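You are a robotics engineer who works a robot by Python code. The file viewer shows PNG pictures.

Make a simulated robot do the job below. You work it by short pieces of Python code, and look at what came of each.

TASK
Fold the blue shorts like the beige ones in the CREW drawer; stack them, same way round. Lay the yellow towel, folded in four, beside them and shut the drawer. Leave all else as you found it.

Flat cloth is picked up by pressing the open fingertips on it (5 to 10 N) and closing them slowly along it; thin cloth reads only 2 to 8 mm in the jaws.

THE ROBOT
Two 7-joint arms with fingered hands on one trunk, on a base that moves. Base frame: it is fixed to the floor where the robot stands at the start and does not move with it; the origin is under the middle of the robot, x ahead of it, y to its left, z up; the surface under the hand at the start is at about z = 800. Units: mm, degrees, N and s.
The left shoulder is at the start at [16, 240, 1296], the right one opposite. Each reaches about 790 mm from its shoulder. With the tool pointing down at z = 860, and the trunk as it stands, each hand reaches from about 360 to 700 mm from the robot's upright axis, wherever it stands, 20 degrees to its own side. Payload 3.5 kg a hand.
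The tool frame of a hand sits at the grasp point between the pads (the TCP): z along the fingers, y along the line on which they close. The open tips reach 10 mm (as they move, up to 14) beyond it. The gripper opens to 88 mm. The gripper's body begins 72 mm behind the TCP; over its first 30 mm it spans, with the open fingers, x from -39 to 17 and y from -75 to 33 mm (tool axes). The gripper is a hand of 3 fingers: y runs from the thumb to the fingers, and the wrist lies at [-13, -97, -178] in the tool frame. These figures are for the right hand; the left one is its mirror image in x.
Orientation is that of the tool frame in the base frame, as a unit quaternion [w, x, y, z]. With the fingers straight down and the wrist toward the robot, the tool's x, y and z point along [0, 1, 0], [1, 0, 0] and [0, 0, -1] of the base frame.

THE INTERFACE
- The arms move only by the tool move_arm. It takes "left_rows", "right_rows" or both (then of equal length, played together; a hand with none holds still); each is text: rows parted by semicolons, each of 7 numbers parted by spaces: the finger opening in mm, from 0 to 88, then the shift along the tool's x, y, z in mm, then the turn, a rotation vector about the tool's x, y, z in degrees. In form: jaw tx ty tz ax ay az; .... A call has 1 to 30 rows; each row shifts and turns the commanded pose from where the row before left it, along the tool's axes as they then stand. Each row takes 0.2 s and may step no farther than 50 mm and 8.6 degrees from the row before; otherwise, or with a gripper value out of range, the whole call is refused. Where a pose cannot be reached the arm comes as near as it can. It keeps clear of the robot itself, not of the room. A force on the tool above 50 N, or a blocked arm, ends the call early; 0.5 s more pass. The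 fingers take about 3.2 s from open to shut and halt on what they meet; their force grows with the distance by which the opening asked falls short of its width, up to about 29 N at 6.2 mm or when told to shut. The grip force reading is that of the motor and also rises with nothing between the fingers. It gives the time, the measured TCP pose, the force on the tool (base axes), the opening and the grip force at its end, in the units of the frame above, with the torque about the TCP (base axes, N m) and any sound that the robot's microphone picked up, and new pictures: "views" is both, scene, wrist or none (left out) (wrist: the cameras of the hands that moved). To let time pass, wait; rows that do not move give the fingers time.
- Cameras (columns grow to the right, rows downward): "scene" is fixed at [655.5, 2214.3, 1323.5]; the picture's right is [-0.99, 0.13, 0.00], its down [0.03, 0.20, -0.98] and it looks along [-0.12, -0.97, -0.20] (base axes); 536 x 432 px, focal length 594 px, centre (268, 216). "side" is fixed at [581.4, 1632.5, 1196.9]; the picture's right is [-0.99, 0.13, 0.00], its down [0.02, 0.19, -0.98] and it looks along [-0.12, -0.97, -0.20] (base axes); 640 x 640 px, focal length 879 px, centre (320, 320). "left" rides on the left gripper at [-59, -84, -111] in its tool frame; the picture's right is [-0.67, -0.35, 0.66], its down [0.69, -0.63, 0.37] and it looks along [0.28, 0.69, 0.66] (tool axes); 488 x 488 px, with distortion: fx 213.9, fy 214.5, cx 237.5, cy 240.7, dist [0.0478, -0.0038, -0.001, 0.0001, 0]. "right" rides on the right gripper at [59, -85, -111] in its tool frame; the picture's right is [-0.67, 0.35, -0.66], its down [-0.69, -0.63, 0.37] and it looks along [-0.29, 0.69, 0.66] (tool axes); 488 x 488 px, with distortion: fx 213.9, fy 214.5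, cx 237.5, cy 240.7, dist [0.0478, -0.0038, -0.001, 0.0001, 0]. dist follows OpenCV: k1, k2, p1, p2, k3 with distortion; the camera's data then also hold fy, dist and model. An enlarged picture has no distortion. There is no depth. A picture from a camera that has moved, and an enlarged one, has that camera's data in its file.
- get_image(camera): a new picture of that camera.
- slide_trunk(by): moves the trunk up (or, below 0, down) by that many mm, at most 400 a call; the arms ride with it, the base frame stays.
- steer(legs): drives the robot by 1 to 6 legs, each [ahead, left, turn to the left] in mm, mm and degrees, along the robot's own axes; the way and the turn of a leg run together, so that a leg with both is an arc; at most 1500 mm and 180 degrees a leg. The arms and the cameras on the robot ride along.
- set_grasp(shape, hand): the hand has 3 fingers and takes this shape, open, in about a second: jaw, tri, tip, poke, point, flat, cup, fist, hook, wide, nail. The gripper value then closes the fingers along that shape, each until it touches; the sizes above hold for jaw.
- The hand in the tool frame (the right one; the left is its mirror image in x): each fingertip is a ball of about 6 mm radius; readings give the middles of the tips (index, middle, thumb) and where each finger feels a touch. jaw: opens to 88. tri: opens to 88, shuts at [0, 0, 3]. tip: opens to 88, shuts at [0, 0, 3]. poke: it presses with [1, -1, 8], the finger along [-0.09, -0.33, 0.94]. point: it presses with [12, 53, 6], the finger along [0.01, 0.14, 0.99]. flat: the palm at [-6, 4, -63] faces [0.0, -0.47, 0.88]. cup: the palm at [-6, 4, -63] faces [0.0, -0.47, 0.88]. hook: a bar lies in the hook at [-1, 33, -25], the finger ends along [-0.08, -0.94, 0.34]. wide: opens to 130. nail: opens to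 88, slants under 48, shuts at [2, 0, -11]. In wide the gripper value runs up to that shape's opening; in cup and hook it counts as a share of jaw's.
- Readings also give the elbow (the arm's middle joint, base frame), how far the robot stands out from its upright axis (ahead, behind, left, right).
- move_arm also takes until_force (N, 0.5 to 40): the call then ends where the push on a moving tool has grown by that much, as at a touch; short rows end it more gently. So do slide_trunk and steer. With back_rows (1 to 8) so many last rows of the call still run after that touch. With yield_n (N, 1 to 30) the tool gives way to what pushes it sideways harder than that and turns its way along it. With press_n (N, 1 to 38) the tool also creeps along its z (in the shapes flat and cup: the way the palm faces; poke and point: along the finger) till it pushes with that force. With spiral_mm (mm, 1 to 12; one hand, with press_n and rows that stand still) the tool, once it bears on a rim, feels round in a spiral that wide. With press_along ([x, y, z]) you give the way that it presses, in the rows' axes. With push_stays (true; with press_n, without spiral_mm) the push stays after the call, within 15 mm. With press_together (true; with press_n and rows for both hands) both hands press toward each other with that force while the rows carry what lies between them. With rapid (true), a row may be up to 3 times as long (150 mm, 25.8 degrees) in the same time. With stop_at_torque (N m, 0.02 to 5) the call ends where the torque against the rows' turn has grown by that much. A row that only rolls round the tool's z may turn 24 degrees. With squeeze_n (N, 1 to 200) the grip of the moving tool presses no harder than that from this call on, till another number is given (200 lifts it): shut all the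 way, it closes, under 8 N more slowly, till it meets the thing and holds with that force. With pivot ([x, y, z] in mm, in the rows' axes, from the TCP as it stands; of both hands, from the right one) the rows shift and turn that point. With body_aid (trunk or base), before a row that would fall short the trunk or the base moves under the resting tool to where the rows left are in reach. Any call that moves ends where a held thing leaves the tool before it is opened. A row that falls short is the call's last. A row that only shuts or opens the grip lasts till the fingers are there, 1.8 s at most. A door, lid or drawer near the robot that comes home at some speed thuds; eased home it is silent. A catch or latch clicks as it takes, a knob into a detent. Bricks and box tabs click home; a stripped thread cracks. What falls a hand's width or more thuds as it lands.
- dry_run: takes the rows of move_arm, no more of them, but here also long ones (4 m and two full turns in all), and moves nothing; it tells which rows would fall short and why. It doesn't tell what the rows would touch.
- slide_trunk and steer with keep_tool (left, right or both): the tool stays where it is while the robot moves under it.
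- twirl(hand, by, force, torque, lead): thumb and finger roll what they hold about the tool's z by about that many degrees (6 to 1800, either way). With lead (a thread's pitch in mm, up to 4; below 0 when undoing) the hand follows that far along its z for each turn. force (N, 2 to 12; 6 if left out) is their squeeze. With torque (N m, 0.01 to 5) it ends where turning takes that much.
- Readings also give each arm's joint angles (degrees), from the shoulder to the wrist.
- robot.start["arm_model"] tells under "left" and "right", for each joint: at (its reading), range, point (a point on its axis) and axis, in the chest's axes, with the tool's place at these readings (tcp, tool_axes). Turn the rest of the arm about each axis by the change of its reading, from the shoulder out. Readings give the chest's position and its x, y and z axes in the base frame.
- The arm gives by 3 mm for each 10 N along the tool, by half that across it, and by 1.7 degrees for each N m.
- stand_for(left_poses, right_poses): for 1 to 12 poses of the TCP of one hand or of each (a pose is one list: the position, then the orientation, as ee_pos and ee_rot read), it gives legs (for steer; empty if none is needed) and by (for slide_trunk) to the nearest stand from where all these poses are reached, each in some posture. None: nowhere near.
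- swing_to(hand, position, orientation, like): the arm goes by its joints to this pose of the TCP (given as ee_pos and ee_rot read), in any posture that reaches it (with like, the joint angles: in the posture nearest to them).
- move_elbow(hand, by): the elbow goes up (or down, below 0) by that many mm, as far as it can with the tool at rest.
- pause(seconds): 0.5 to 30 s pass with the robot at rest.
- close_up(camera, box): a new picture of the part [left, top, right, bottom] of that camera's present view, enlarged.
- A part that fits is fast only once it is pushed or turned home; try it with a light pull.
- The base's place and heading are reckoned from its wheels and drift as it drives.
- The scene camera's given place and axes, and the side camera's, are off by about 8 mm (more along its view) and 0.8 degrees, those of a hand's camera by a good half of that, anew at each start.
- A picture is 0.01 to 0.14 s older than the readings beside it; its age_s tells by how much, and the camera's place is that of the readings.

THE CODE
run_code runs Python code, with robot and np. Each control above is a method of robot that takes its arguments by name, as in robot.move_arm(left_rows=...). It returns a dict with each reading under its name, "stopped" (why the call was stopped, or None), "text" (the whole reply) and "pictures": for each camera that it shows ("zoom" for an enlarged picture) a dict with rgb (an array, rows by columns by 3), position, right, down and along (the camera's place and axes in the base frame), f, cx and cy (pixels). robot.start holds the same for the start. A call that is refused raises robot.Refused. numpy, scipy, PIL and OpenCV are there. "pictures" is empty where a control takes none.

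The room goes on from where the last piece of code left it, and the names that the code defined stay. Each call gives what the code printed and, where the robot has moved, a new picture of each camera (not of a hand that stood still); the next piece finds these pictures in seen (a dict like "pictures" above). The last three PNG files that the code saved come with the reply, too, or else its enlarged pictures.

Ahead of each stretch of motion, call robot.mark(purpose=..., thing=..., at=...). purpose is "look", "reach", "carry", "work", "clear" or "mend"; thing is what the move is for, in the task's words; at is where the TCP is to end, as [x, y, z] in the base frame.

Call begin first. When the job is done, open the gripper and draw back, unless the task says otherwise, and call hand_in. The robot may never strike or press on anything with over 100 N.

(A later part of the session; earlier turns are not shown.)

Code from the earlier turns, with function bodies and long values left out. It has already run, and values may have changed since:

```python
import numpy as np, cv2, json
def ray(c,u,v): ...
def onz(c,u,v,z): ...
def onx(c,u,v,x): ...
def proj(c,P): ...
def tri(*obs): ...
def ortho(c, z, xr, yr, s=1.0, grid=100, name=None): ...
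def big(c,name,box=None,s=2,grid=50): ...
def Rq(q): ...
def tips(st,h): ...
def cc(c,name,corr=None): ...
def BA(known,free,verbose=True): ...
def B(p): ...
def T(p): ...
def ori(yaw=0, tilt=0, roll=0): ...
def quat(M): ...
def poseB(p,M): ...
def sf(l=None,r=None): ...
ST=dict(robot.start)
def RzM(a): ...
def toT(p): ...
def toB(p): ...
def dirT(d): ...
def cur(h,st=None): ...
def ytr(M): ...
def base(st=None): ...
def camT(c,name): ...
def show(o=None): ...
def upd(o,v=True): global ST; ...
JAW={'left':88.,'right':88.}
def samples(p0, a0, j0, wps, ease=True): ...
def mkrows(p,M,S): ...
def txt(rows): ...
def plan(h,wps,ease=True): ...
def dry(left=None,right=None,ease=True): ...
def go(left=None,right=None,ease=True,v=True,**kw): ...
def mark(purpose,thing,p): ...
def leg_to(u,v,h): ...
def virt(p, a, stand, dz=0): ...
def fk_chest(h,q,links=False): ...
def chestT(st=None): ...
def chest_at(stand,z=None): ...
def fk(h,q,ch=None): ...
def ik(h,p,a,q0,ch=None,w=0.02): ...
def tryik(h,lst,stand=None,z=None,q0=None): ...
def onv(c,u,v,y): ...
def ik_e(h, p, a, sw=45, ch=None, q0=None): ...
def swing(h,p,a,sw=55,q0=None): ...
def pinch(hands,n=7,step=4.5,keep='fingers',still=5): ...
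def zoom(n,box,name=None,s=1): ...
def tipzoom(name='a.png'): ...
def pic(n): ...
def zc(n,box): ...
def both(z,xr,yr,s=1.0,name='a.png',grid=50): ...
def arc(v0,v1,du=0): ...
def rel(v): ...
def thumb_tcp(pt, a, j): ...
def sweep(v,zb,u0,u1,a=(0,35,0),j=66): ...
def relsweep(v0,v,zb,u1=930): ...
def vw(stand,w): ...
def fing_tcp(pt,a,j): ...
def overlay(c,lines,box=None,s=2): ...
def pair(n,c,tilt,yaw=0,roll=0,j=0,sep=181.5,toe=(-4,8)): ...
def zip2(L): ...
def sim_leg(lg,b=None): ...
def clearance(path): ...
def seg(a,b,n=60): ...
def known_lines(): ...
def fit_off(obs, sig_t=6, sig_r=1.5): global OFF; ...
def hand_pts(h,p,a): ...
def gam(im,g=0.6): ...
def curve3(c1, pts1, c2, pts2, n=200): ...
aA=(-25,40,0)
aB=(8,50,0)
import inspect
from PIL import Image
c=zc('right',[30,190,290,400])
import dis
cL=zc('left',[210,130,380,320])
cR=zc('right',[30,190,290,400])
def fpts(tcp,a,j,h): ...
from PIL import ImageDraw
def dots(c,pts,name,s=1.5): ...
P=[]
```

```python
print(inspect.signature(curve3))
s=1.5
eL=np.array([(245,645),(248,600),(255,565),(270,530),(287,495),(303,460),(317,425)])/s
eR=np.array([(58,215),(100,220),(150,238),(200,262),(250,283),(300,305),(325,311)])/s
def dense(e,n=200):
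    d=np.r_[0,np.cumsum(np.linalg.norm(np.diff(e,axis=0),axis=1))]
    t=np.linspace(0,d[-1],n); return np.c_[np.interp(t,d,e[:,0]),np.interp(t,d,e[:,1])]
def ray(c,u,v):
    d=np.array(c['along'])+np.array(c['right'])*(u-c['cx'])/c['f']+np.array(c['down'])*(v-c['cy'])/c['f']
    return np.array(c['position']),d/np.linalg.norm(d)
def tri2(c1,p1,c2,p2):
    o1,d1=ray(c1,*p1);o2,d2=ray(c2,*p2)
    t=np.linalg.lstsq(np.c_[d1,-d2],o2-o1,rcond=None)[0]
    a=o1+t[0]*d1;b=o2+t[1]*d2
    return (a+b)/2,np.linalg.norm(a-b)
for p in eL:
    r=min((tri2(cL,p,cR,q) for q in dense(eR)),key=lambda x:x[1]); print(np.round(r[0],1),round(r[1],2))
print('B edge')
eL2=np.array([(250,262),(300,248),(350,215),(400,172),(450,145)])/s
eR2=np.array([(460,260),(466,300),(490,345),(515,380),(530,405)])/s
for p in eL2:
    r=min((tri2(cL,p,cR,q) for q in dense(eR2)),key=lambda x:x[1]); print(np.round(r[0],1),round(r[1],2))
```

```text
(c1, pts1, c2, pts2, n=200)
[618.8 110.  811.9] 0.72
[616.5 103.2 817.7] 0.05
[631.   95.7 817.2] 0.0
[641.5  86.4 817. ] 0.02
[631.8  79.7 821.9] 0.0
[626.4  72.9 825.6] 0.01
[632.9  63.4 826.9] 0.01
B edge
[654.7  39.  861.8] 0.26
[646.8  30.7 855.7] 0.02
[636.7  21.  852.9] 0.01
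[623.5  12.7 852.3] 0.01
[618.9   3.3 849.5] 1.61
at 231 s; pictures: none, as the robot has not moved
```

```python
tA=(626,102,807.5); tB=(652,14,842)
pL=thumb_tcp(tA,aA,34); pR=thumb_tcp(tB,aB,38)
mark('reach','yellow towel corners',pL)
o=go(left=[(3,thumb_tcp((603,110,808),aA,39),aA,39),(3,pL,aA,34)],right=[(3,thumb_tcp((625,11,842),aB,41),aB,41),(3,pR,aB,38)])
cL=zc('left',[200,130,380,330]); cR=zc('right',[30,150,290,400])
dots(cL,[],'/tmp/a.png',2); dots(cR,[],'/tmp/b.png',2)
```

```text
t 233.1 stopped None base [175.5 399.5 -41.1] chest [ 185.  392. 1156.] pitch 7.7 trunk [-233.0, 222.0]
  left [641.4  94.6 823.9] [-24.9  39.9  -0.2] w 32.3 gf 0.1 F [-0.2 -2.2  1.2] elb [607. 425. 992.] q [60, 27, -84, 94, 20, -117, 147]
  right [667.5  16.6 863.8] [ 8.2 50.1 -0.1] w 38.0 gf 0.0 F [ 0.3  0.5 -2.2] elb [191. -26. 970.] q [52, 27, -55, 70, 28, 8, 20]
  > left_touch: [-, -, [-2.0, -25.4, 9.9]]
  > left joints allow a turn about the tool's z of: [240.0, -60.0]
  > right joints allow a turn about the tool's z of: [40.0, -270.0]
at 233 s; pictures: scene, right, left, side, a.png, b.png
```

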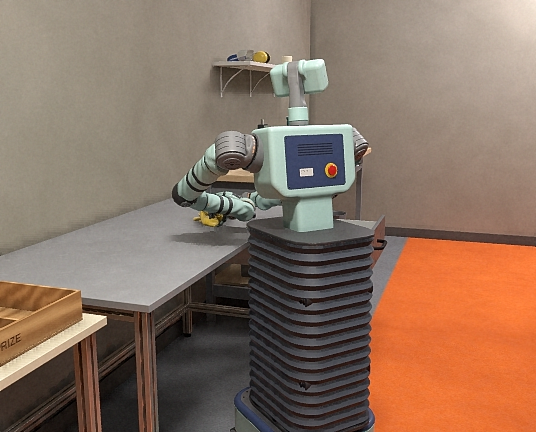

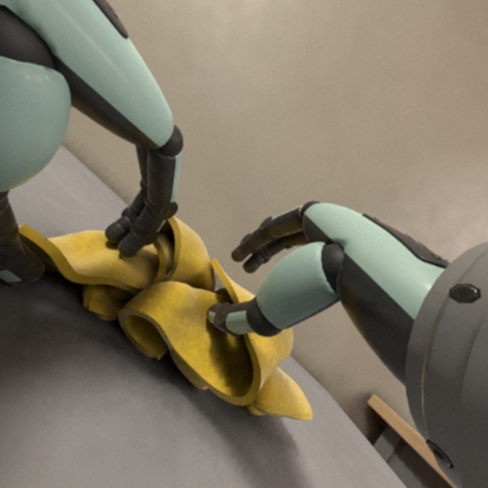

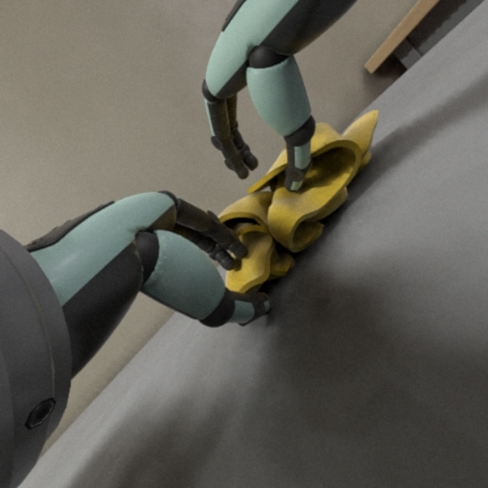

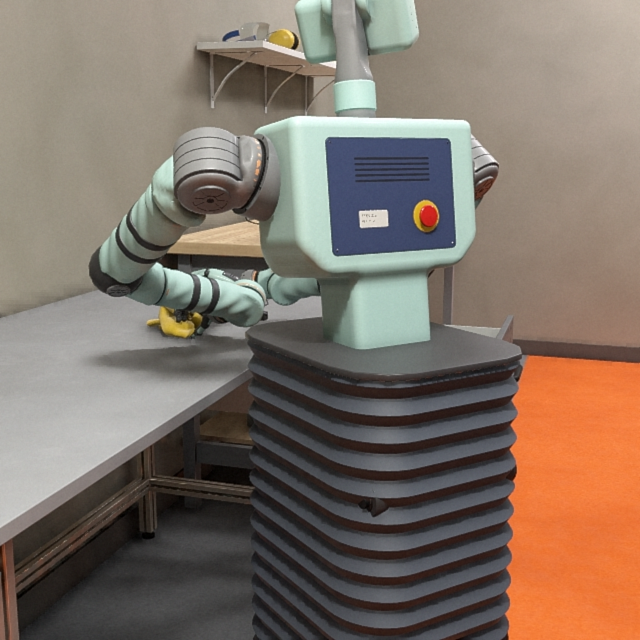

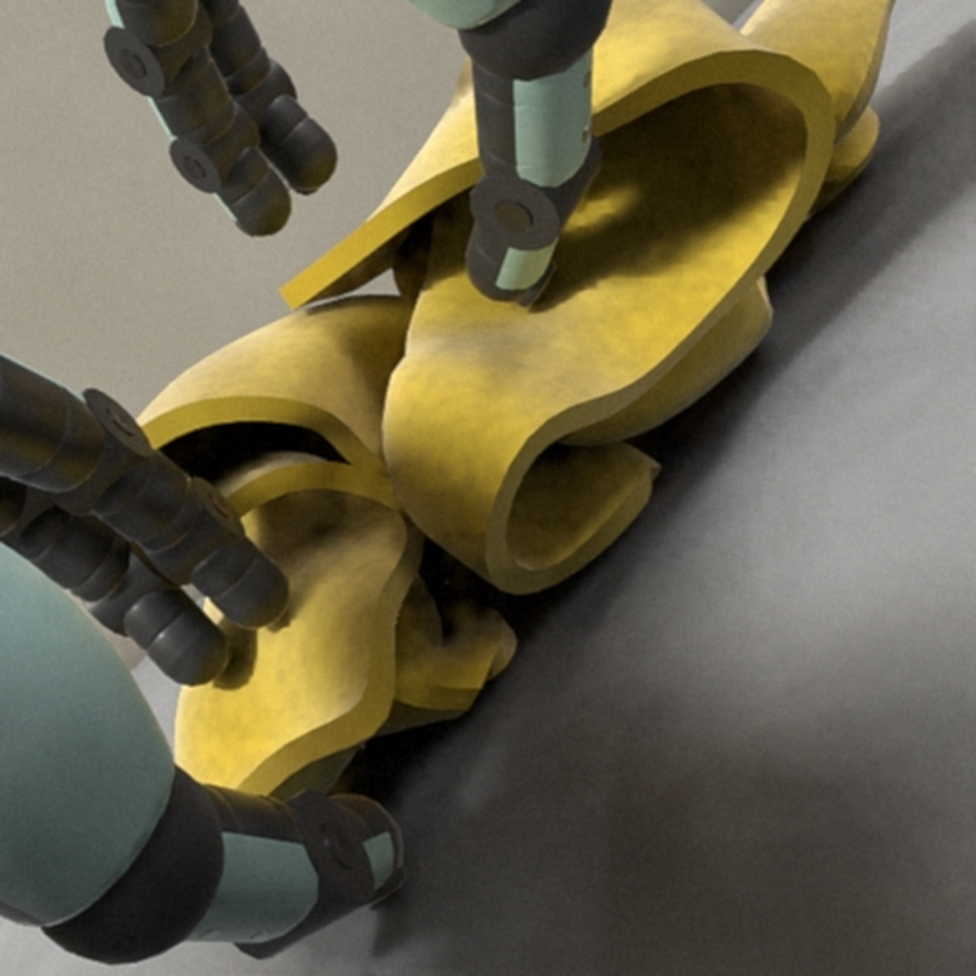

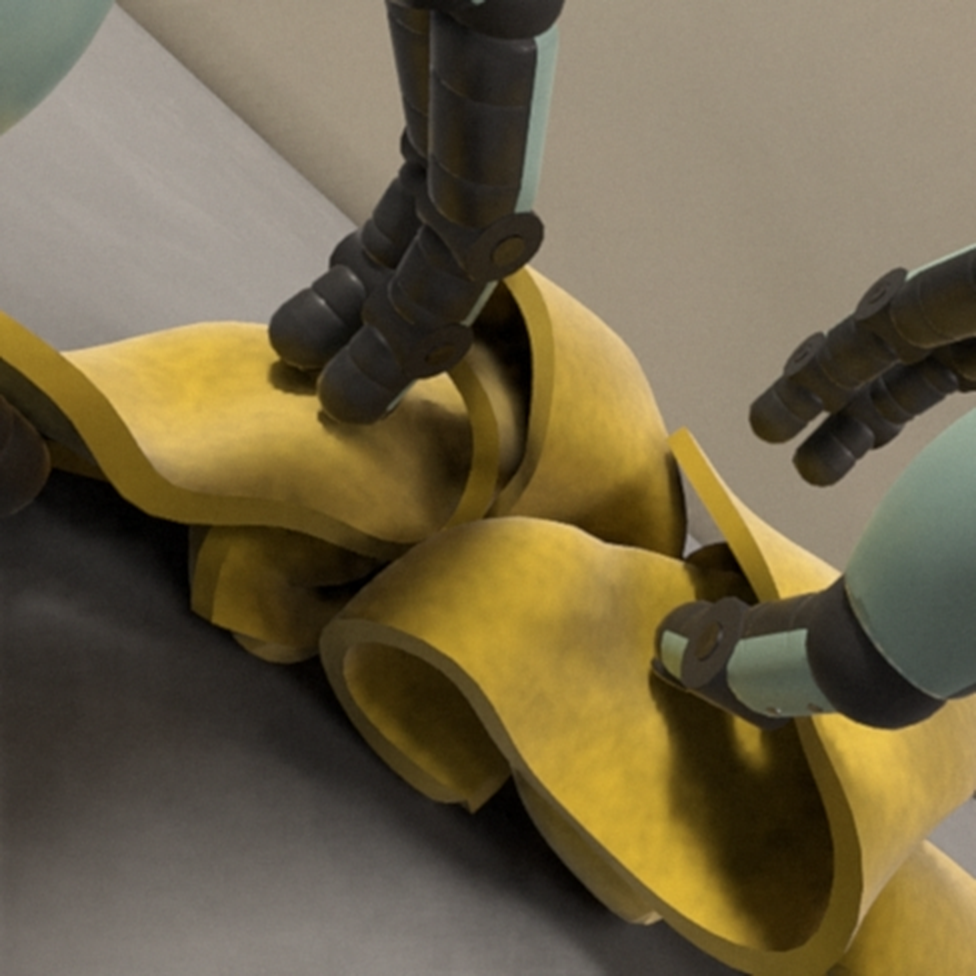

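```python
s=2
print('B',tri2(cL,np.array((287,298))/s,cR,np.array((682,433))/s))
print('C',tri2(cL,np.array((658,468))/s,cR,np.array((475,805))/s))
eL2=np.array([(287,298),(340,255),(400,210),(470,172),(600,115),(700,70),(780,72),(820,120),(800,210),(720,310),(640,390),(540,430),(500,510),(510,580),(580,560),(650,480)])/s
eR2=np.array([(682,433),(720,510),(765,590),(810,730),(845,820),(845,900),(815,960),(740,960),(650,905),(570,835),(510,750),(450,670),(370,630),(330,650),(360,740),(430,790),(475,805)])/s
D=dense(eR2,800)
for i,p in enumerate(eL2):
    rs=[(tri2(cL,p,cR,q),k) for k,q in enumerate(D)]
    # local minima
    e=np.array([r[0][1] for r in rs])
    idx=[k for k in range(1,len(e)-1) if e[k]<=e[k-1] and e[k]<=e[k+1] and e[k]<1.5]
    print(i,[(np.round(rs[k][0][0]).tolist(),k) for k in idx])
for h in ('left','right'): print(h,[np.round(toT(p),1) for p in tips(ST,h)])
```

```text
B (array([677.24997076,  37.10233263, 865.50315563]), np.float64(0.006591306436053179))
C (array([652.50328051,  22.81037337, 802.61815563]), np.float64(0.6349343710243173))
0 []
1 [([660.0, 31.0, 863.0], 27)]
2 [([647.0, 25.0, 861.0], 60)]
3 [([645.0, 14.0, 857.0], 104)]
4 [([633.0, 0.0, 849.0], 181), ([562.0, 52.0, 853.0], 597), ([555.0, 57.0, 853.0], 670)]
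5 [([625.0, -9.0, 844.0], 243), ([565.0, 42.0, 849.0], 492)]
6 [([619.0, -12.0, 836.0], 295), ([580.0, 23.0, 842.0], 394)]
7 [([634.0, -25.0, 825.0], 320)]
8 [([739.0, -98.0, 789.0], 309), ([637.0, -15.0, 817.0], 371)]
9 [([6334.0, -3789.0, -763.0], 264), ([633.0, 8.0, 817.0], 452)]
10 [([6.0, 365.0, 987.0], 228), ([640.0, 22.0, 816.0], 516), ([602.0, 43.0, 827.0], 758)]
11 [([6.0, 313.0, 964.0], 181), ([624.0, 44.0, 827.0], 597), ([597.0, 56.0, 833.0], 670)]
12 [([246.0, 187.0, 916.0], 169), ([630.0, 54.0, 823.0], 645)]
13 [([334.0, 149.0, 904.0], 180), ([714.0, 35.0, 790.0], 600), ([645.0, 56.0, 811.0], 669)]
14 [([341.0, 157.0, 908.0], 210), ([770.0, -0.0, 762.0], 545), ([645.0, 46.0, 805.0], 716)]
15 [([293.0, 197.0, 924.0], 238), ([723.0, -9.0, 778.0], 500), ([654.0, 24.0, 801.0], 793)]
left [array([656. ,  81.5, 835.9]), array([663.2,  94.8, 836.6]), array([627.8, 101.1, 806.9])]
right [array([685. ,  24. , 881.3]), array([687.4,  10.6, 880.9]), array([653.7,  14.5, 842.4])]
at 233 s; pictures: none, as the robot has not moved
```

```python
cL=zc('left',[200,130,380,330]); cR=zc('right',[0,160,290,400])
eL=np.array([(245,790),(290,755),(345,730),(378,695),(385,620),(410,540),(390,495),(320,478),(240,500)])/2
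P=[]
for tp,a,j,h,col in (((629,104,808.5),aA,4,'left','blue'),((662,9,852),aB,4,'right','blue')):
    for p in fpts(thumb_tcp(tp,a,j),a,j,h): P.append((p,col))
dots(cL,P,'/tmp/a.png',2); dots(cR,P,'/tmp/b.png',2)
c=zc('side',[140,285,240,355]); dots(c,P,'/tmp/c.png',1.5)
```

```text
at 233 s; pictures: a.png, b.png, c.png
```

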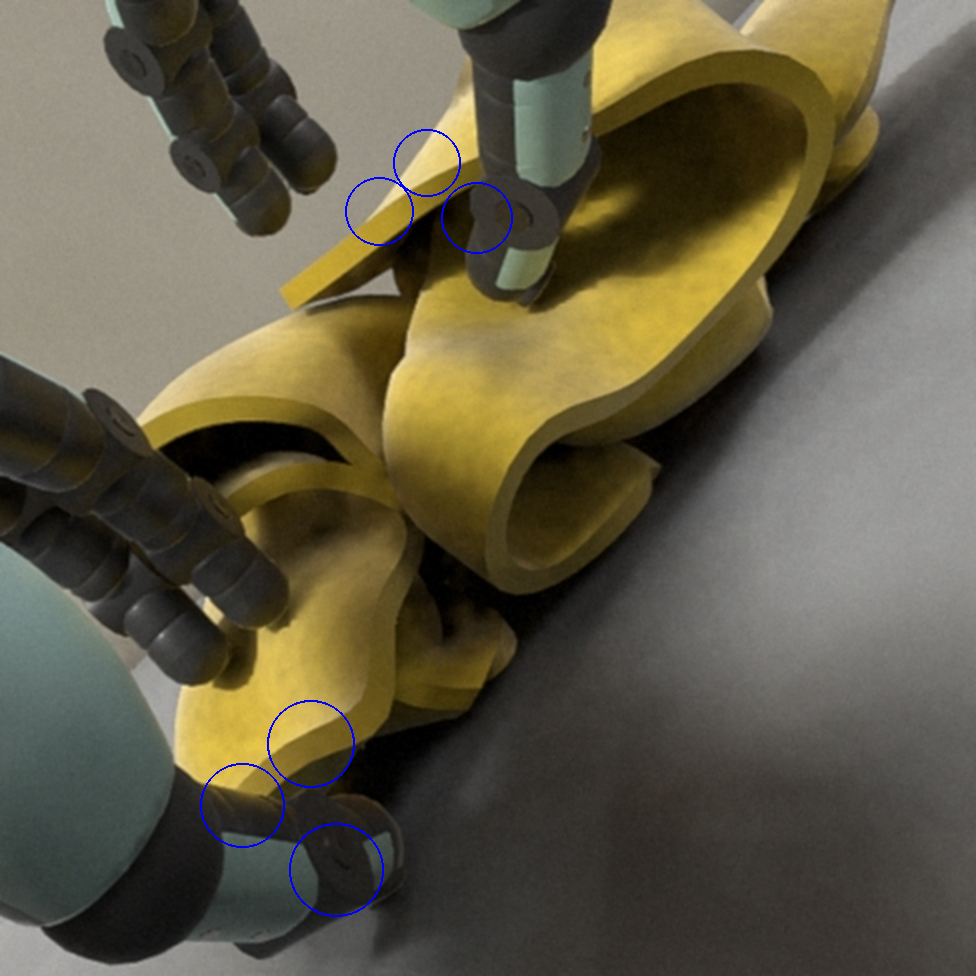

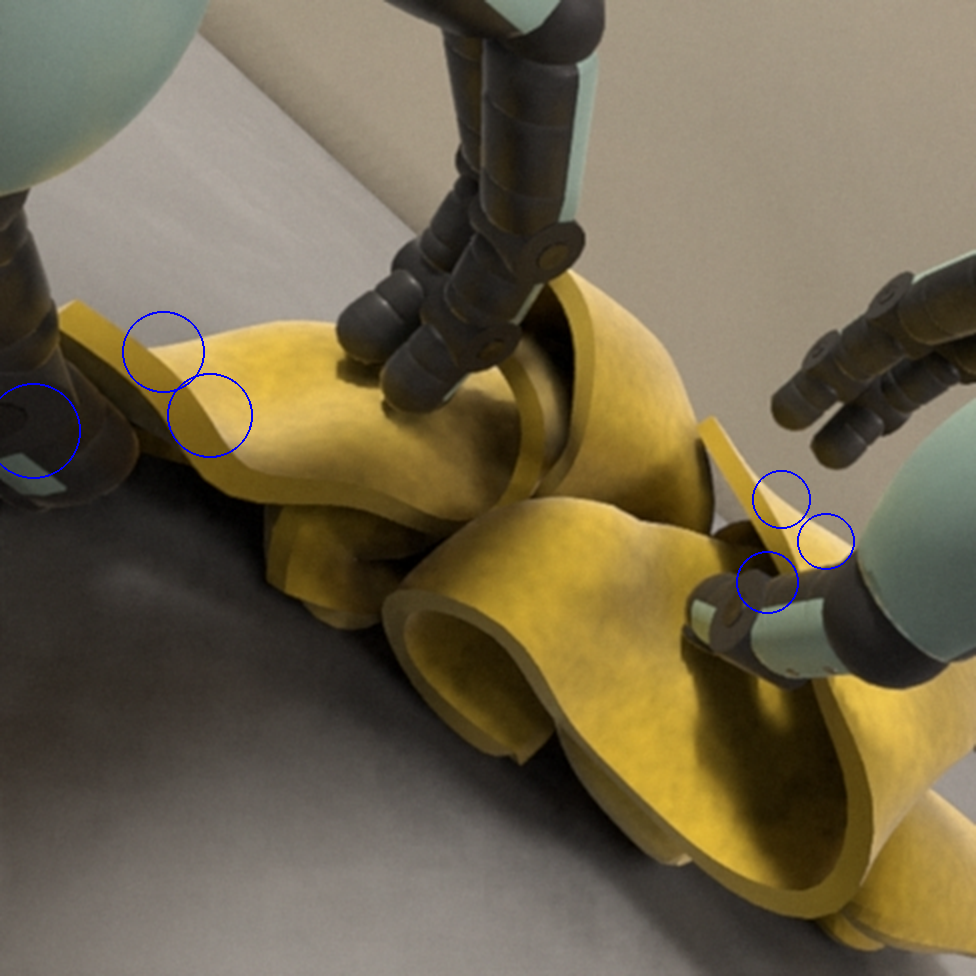

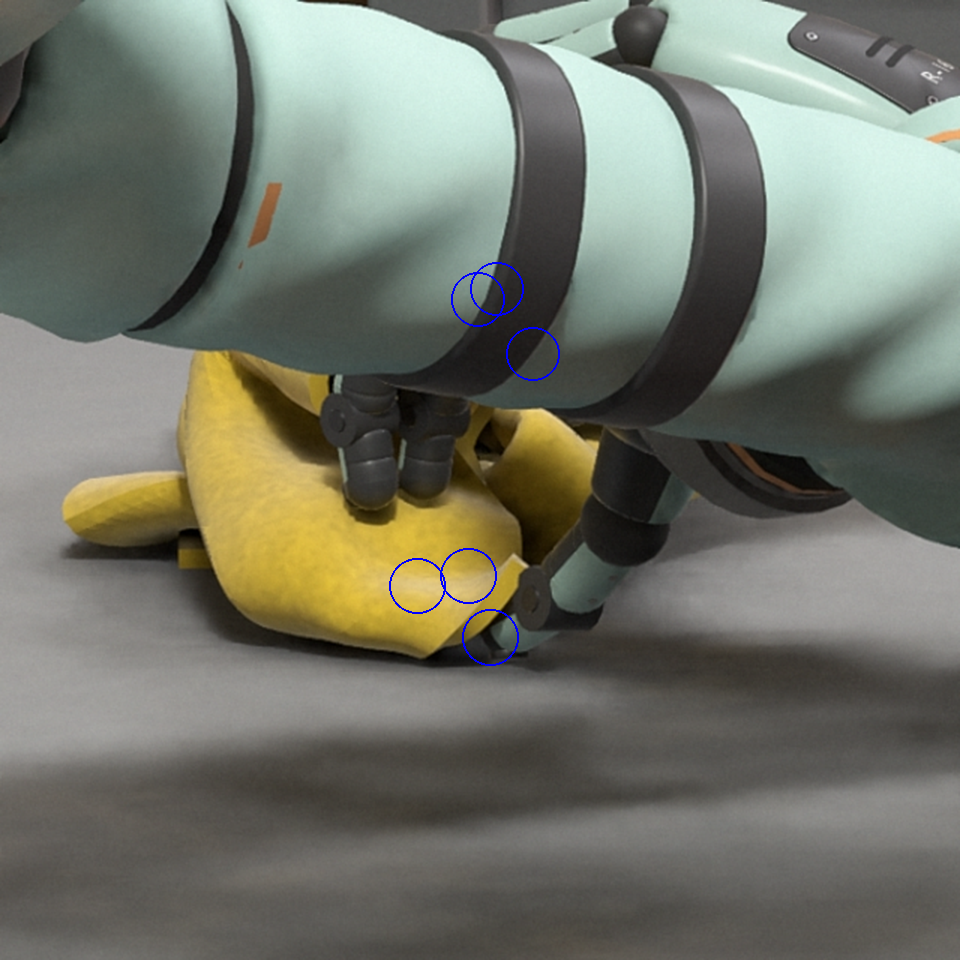

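```python
tA0=np.array((627,102,807.5)); tA1=np.array((633,104,809.5)); tB0=np.array((653,14,842.5)); tB1=np.array((662,9,852))
L=[];R=[]
N=8
for i in range(1,N+1):
    f=i/N
    jl=34*(1-f); jr=38*(1-f)
    L.append((1,thumb_tcp(tA0+(tA1-tA0)*f,aA,max(jl,3)),aA,jl)); R.append((1,thumb_tcp(tB0+(tB1-tB0)*f,aB,max(jr,3)),aB,jr))
L.append((2,None,None,0)); R.append((2,None,None,0))
mark('reach','yellow towel corners',L[-2][1])
o=go(left=L,right=R,ease=None)
cL=zc('left',[190,130,370,330]); cR=zc('right',[20,160,300,400])
dots(cL,[],'/tmp/a.png',2); dots(cR,[],'/tmp/b.png',2)
c=zc('side',[140,285,240,355]); dots(c,[],'/tmp/c.png',1.5)
```

```text
Traceback (most recent call last):
  File "code80", line 7, in <module>
    L.append((1,thumb_tcp(tA0+(tA1-tA0)*f,aA,max(jl,3)),aA,jl)); R.append((1,thumb_tcp(tB0+(tB1-tB0)*f,aB,max(jr,3)),aB,jr))
                ~~~~~~~~~^^^^^^^^^^^^^^^^^^^^^^^^^^^^^^
  File "code27", line 3, in thumb_tcp
    return np.array(pt,float)-ori(*a)@np.array([0,-(j/2+6.4),2.3])
                              ~~~^^^^
  File "code7", line 7, in ori
    return R.from_euler('z',yaw,degrees=True).as_matrix()@R.from_euler('y',-tilt,degrees=True).as_matrix()@R.from_euler('x',roll,degrees=True).as_matrix()@R0T
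           ^^^^^^^^^^^^
AttributeError: 'list' object has no attribute 'from_euler'
at 233 s; pictures: none, as the robot has not moved
```

```python
from scipy.spatial.transform import Rotation as R
import types,builtins
def gl(code):
    s=set(i.argval for i in dis.get_instructions(code) if i.opname=='LOAD_GLOBAL')
    for k in code.co_consts:
        if isinstance(k,types.CodeType): s|=gl(k)
    return s
used={}
for n,f in list(globals().items()):
    if isinstance(f,types.FunctionType) and f.__code__.co_filename.startswith('code'):
        for g in gl(f.__code__):
            if not hasattr(builtins,g) and not isinstance(globals().get(g),(types.FunctionType,types.ModuleType)): used.setdefault(g,[]).append(n)
for g,v in used.items(): print(g,type(globals().get(g)).__name__,v)
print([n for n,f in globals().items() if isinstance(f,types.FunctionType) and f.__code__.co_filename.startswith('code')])
```

```text
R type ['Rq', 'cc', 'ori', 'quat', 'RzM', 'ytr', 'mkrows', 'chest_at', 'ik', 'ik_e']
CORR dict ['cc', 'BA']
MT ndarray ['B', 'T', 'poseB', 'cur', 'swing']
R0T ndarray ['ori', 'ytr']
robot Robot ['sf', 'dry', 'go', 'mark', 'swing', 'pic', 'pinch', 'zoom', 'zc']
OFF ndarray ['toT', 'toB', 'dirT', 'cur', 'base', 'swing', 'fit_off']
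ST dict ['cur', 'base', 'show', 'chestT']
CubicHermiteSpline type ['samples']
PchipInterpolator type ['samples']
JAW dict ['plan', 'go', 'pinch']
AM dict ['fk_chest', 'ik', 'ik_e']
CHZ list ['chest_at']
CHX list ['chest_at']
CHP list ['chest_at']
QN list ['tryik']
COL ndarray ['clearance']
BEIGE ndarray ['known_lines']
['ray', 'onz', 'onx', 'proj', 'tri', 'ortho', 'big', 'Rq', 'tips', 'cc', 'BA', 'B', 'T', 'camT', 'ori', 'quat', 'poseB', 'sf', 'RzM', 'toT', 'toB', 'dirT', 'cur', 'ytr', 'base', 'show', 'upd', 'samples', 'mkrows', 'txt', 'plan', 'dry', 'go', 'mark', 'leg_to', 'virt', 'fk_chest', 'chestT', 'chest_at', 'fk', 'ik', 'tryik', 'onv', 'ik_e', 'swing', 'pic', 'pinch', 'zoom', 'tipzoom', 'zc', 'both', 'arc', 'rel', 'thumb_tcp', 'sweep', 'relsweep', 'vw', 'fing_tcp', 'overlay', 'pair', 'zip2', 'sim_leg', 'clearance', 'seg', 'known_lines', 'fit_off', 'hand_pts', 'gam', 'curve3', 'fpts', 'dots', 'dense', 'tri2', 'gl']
at 233 s; pictures: none, as the robot has not moved
```

```python
for f in (onz,tri):
    print(f.__name__,[ (i.opname,i.argval) for i in dis.get_instructions(f) if i.opname not in ('RESUME','PUSH_NULL')][:45])
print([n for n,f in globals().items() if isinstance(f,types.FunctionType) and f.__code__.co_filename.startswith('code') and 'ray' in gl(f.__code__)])
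```

```text
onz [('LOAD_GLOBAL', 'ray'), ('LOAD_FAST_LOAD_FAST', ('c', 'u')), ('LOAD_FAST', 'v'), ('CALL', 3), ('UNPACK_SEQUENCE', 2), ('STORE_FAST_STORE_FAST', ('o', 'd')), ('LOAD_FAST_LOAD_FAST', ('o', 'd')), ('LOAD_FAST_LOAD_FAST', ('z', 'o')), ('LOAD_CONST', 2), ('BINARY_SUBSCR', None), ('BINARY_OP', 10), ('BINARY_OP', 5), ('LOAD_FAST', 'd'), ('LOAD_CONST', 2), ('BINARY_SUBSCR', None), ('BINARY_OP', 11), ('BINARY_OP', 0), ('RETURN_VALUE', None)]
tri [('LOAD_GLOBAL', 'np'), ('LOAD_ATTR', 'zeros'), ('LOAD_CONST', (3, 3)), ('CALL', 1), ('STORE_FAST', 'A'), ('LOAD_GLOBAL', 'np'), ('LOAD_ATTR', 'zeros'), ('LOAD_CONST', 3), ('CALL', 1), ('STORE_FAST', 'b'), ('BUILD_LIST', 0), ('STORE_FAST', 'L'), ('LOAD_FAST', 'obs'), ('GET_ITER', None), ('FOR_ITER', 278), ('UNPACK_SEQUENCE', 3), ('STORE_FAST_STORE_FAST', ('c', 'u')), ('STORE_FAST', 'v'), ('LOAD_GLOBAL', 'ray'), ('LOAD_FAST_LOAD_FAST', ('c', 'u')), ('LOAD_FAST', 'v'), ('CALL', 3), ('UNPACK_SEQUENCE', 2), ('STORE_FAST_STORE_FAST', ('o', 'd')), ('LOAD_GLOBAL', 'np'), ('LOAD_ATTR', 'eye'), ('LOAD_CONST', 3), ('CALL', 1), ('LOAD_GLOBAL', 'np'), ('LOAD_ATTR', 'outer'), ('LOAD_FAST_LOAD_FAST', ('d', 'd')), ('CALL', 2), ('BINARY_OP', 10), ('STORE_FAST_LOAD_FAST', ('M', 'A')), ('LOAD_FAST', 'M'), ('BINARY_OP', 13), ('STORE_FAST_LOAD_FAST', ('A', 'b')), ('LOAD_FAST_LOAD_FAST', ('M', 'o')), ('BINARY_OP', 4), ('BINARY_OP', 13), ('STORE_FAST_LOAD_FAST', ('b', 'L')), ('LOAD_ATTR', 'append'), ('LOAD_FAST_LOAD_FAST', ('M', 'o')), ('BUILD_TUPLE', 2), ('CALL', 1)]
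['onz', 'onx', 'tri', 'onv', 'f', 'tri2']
at 233 s; pictures: none, as the robot has not moved
```

```python
import cv2
def ray(c,u,v):
    fy=c.get('fy',c['f']) or c['f']
    if c.get('dist') is not None and np.any(np.array(c['dist'])!=0):
        K=np.array([[c['f'],0,c['cx']],[0,fy,c['cy']],[0,0,1.]])
        x,y=cv2.undistortPoints(np.array([[[u,v]]],float),K,np.array(c['dist'],float)).ravel()
    else: x,y=(u-c['cx'])/c['f'],(v-c['cy'])/fy
    d=np.array(c['along'])+np.array(c['right'])*x+np.array(c['down'])*y
    return np.array(c['position'],float),d/np.linalg.norm(d)
c_=pic('left'); p_=np.array([700,50,800.]); print(onz(c_,*np.ravel(proj(c_,p_))[:2],800))
wl=[];wr=[]
for i in range(1,9):
    f_=i/8
    jl=34*(1-f_); jr=38*(1-f_)
    wl.append((1,thumb_tcp(tA0+(tA1-tA0)*f_,aA,max(jl,3)),aA,jl)); wr.append((1,thumb_tcp(tB0+(tB1-tB0)*f_,aB,max(jr,3)),aB,jr))
wl.append((2,None,None,0)); wr.append((2,None,None,0))
mark('reach','yellow towel corners',wl[-2][1])
o=go(left=wl,right=wr,ease=None)
cL=zc('left',[190,130,370,330]); cR=zc('right',[20,160,300,400])
dots(cL,[],'/tmp/a.png',2); dots(cR,[],'/tmp/b.png',2)
c=zc('side',[140,285,240,355]); dots(c,[],'/tmp/c.png',1.5)
```

```text
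[700.  50. 800.]
t 235.6 stopped None base [175.5 399.5 -41.1] chest [ 185.  392. 1156.] pitch 7.7 trunk [-233.0, 222.0]
  left [636.9 101.6 816.3] [-25.2  40.1   0.3] w 4.3 gf 29.3 F [ 0.3 -1.3  2. ] elb [606. 428. 989.] q [60, 27, -85, 94, 20, -118, 148]
  right [665.3   8.7 859. ] [ 7.7 50.1 -0.1] w 2.0 gf 29.1 F [ 1.   0.  -1.3] elb [189. -27. 970.] q [52, 27, -55, 69, 27, 9, 20]
  > left_mean force: [-0.29, -1.42, 2.18]
  > right_mean force: [0.92, -0.66, -1.51]
  > left joints allow a turn about the tool's z of: [240.0, -60.0]
  > right joints allow a turn about the tool's z of: [40.0, -270.0]
at 236 s; pictures: scene, right, left, side, a.png, b.png, c.png
```

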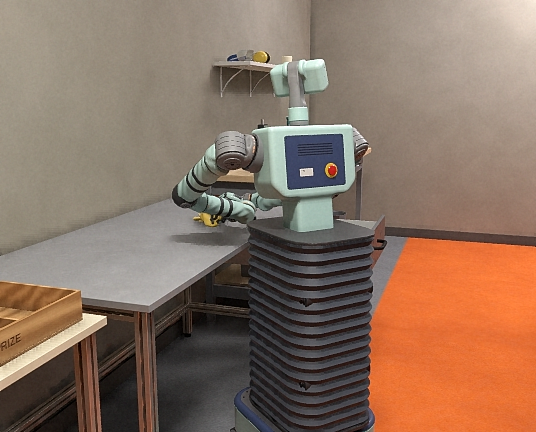

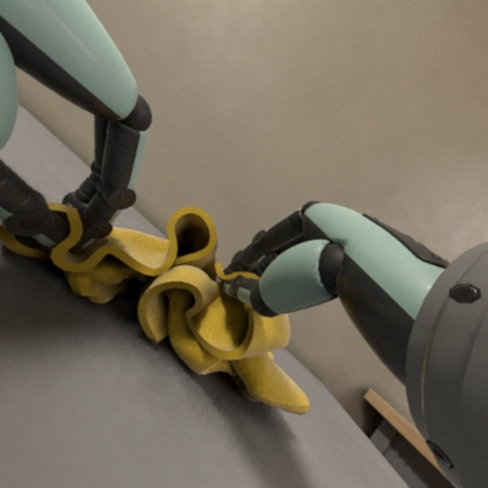

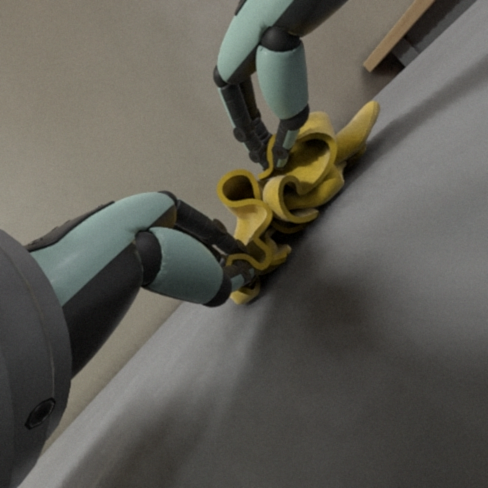

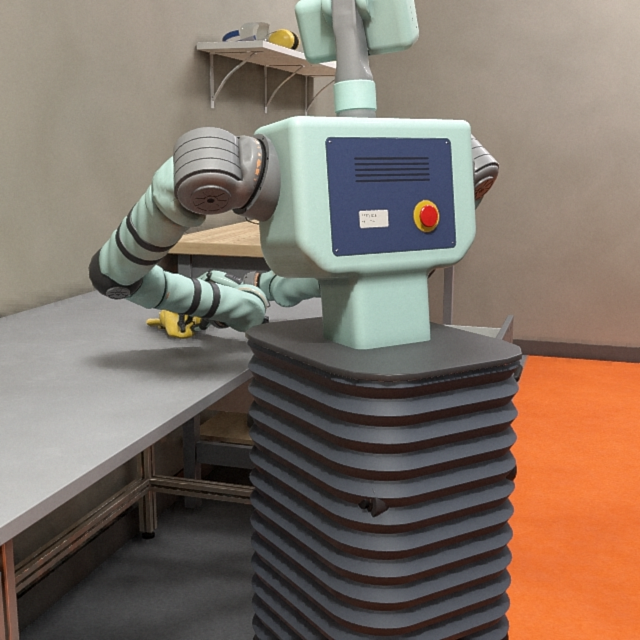

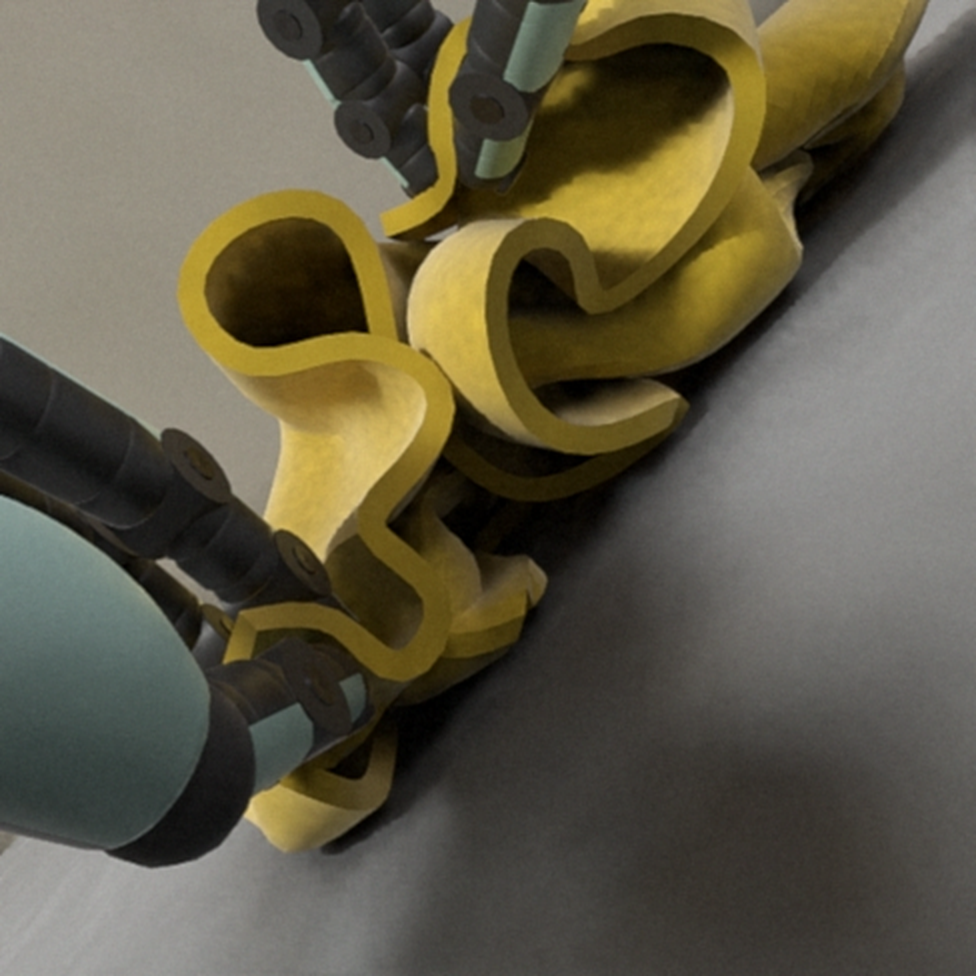

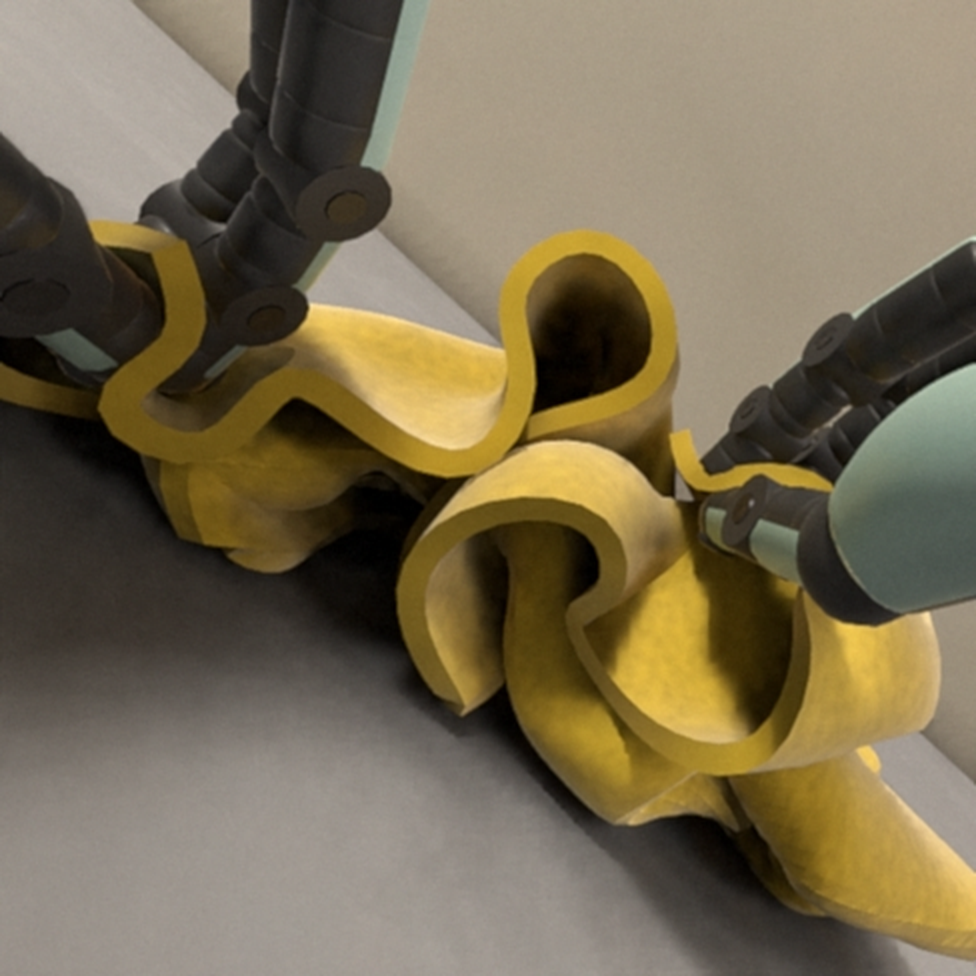

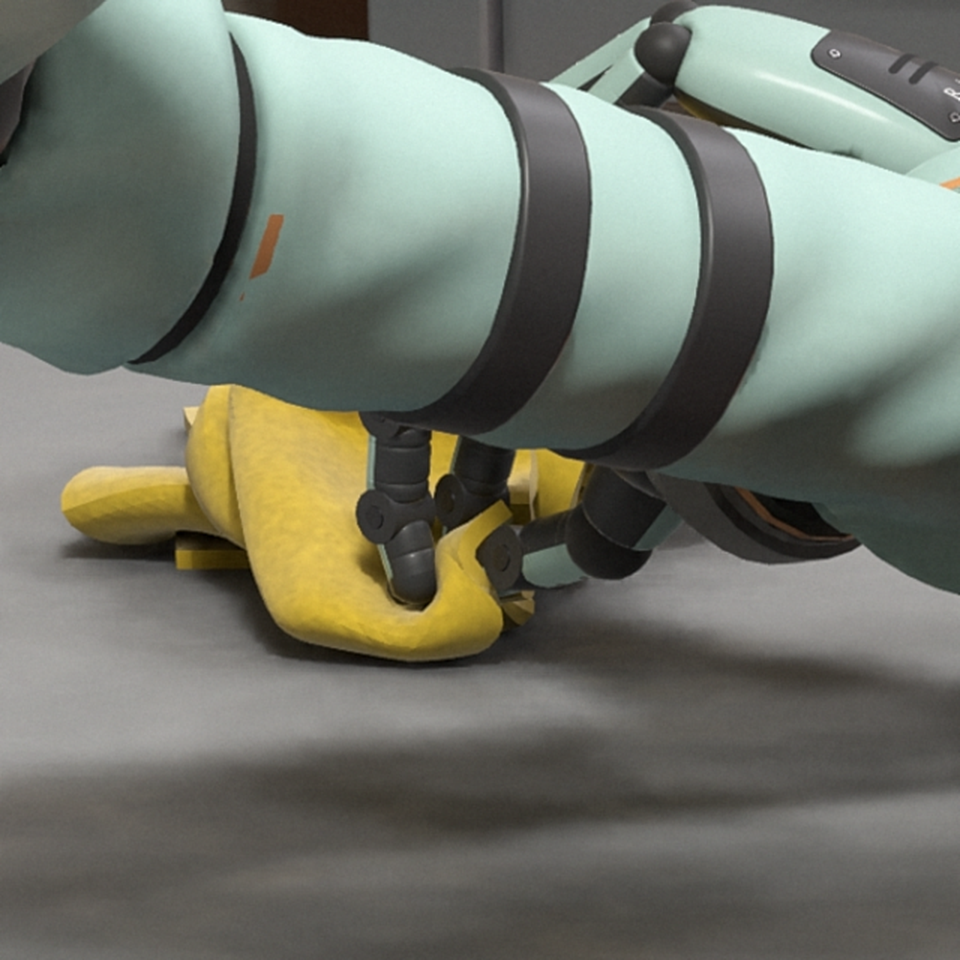

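```python
wl=[(5,(630,135,925),(-25,40,0),0),(7,(620,195,1070),(-25,40,0),0)]
wr=[(5,(650,-10,945),(5,47,0),0),(7,(630,-45,1070),(0,42,0),0)]
o=dry(left=wl,right=wr); print(o['text'][:400])
```

```text
left 12 max step 27.6 0.1
right 12 max step 23.1 1.2
every row is in reach
left fingertips at the last pose, as now bent (base frame): [[636.0, -100.0, 1073.0], [647.0, -88.0, 1073.0], [633.0, -93.0, 1072.0]]
right fingertips at the last pose, as now bent (base frame): [[545.0, -308.0, 1072.0], [540.0, -323.0, 1074.0], [536.0, -310.0, 1067.0]]
every row is in reach
left fingertips at the last pose, as now bent (base frame): [[636.0, -100.0, 1073.0], [647.0, -88.0, 1073.0], [633.0, -93.0, 1072.0]]
right fingertips at the last pose, as now bent (base frame): [[545.0, -308.0, 1072.0], [540.0, -323.0, 1074.0], [536.0, -310.0, 1067.0]]
at 236 s; pictures: scene, side
```

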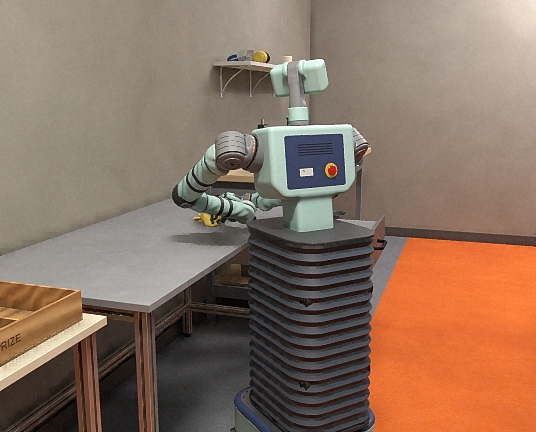

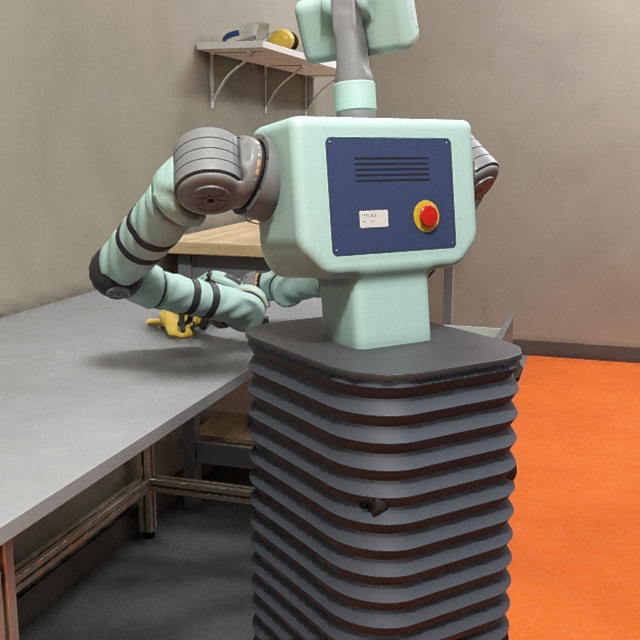

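```python
wl=[(5,(630,130,925),(-25,40,0),0),(7,(620,180,1070),(-25,40,0),0)]
wr=[(5,(652,0,945),(5,47,0),0),(7,(630,-20,1070),(0,42,0),0)]
mark('work','yellow towel: lift and open out',wl[-1][1])
o=go(left=wl,right=wr)
for n in ('left','right'):
    c=pic(n); Image.fromarray(c['rgb']).resize((976,976),Image.LANCZOS).save(f'/tmp/{n}.png')
c=zc('side',[100,170,300,370]); dots(c,[],'/tmp/c.png',1.5)
```

```text
t 239.2 stopped None base [175.5 399.5 -41.1] chest [ 185.  392. 1156.] pitch 7.7 trunk [-233.0, 222.0]
  left [ 620.3  180.6 1070.2] [-24.9  40.   -0.3] w 1.0 gf 29.1 F [-0.2 -1.2 -0.4] elb [610. 450. 981.] q [53, 28, -41, 136, 46, -158, 124]
  right [ 630.4  -20.1 1070.3] [ 0.1 41.7  0.1] w 0.3 gf 28.5 F [ 0.5 -1.1 -2.9] elb [ 169.  -91. 1058.] q [63, 43, -41, 100, 49, -41, 42]
  > left joints allow a turn about the tool's z of: [350.0, -60.0]
  > right joints allow a turn about the tool's z of: [110.0, -10.0]
at 240 s; pictures: scene, right, left, side, left.png, right.png, c.png
```

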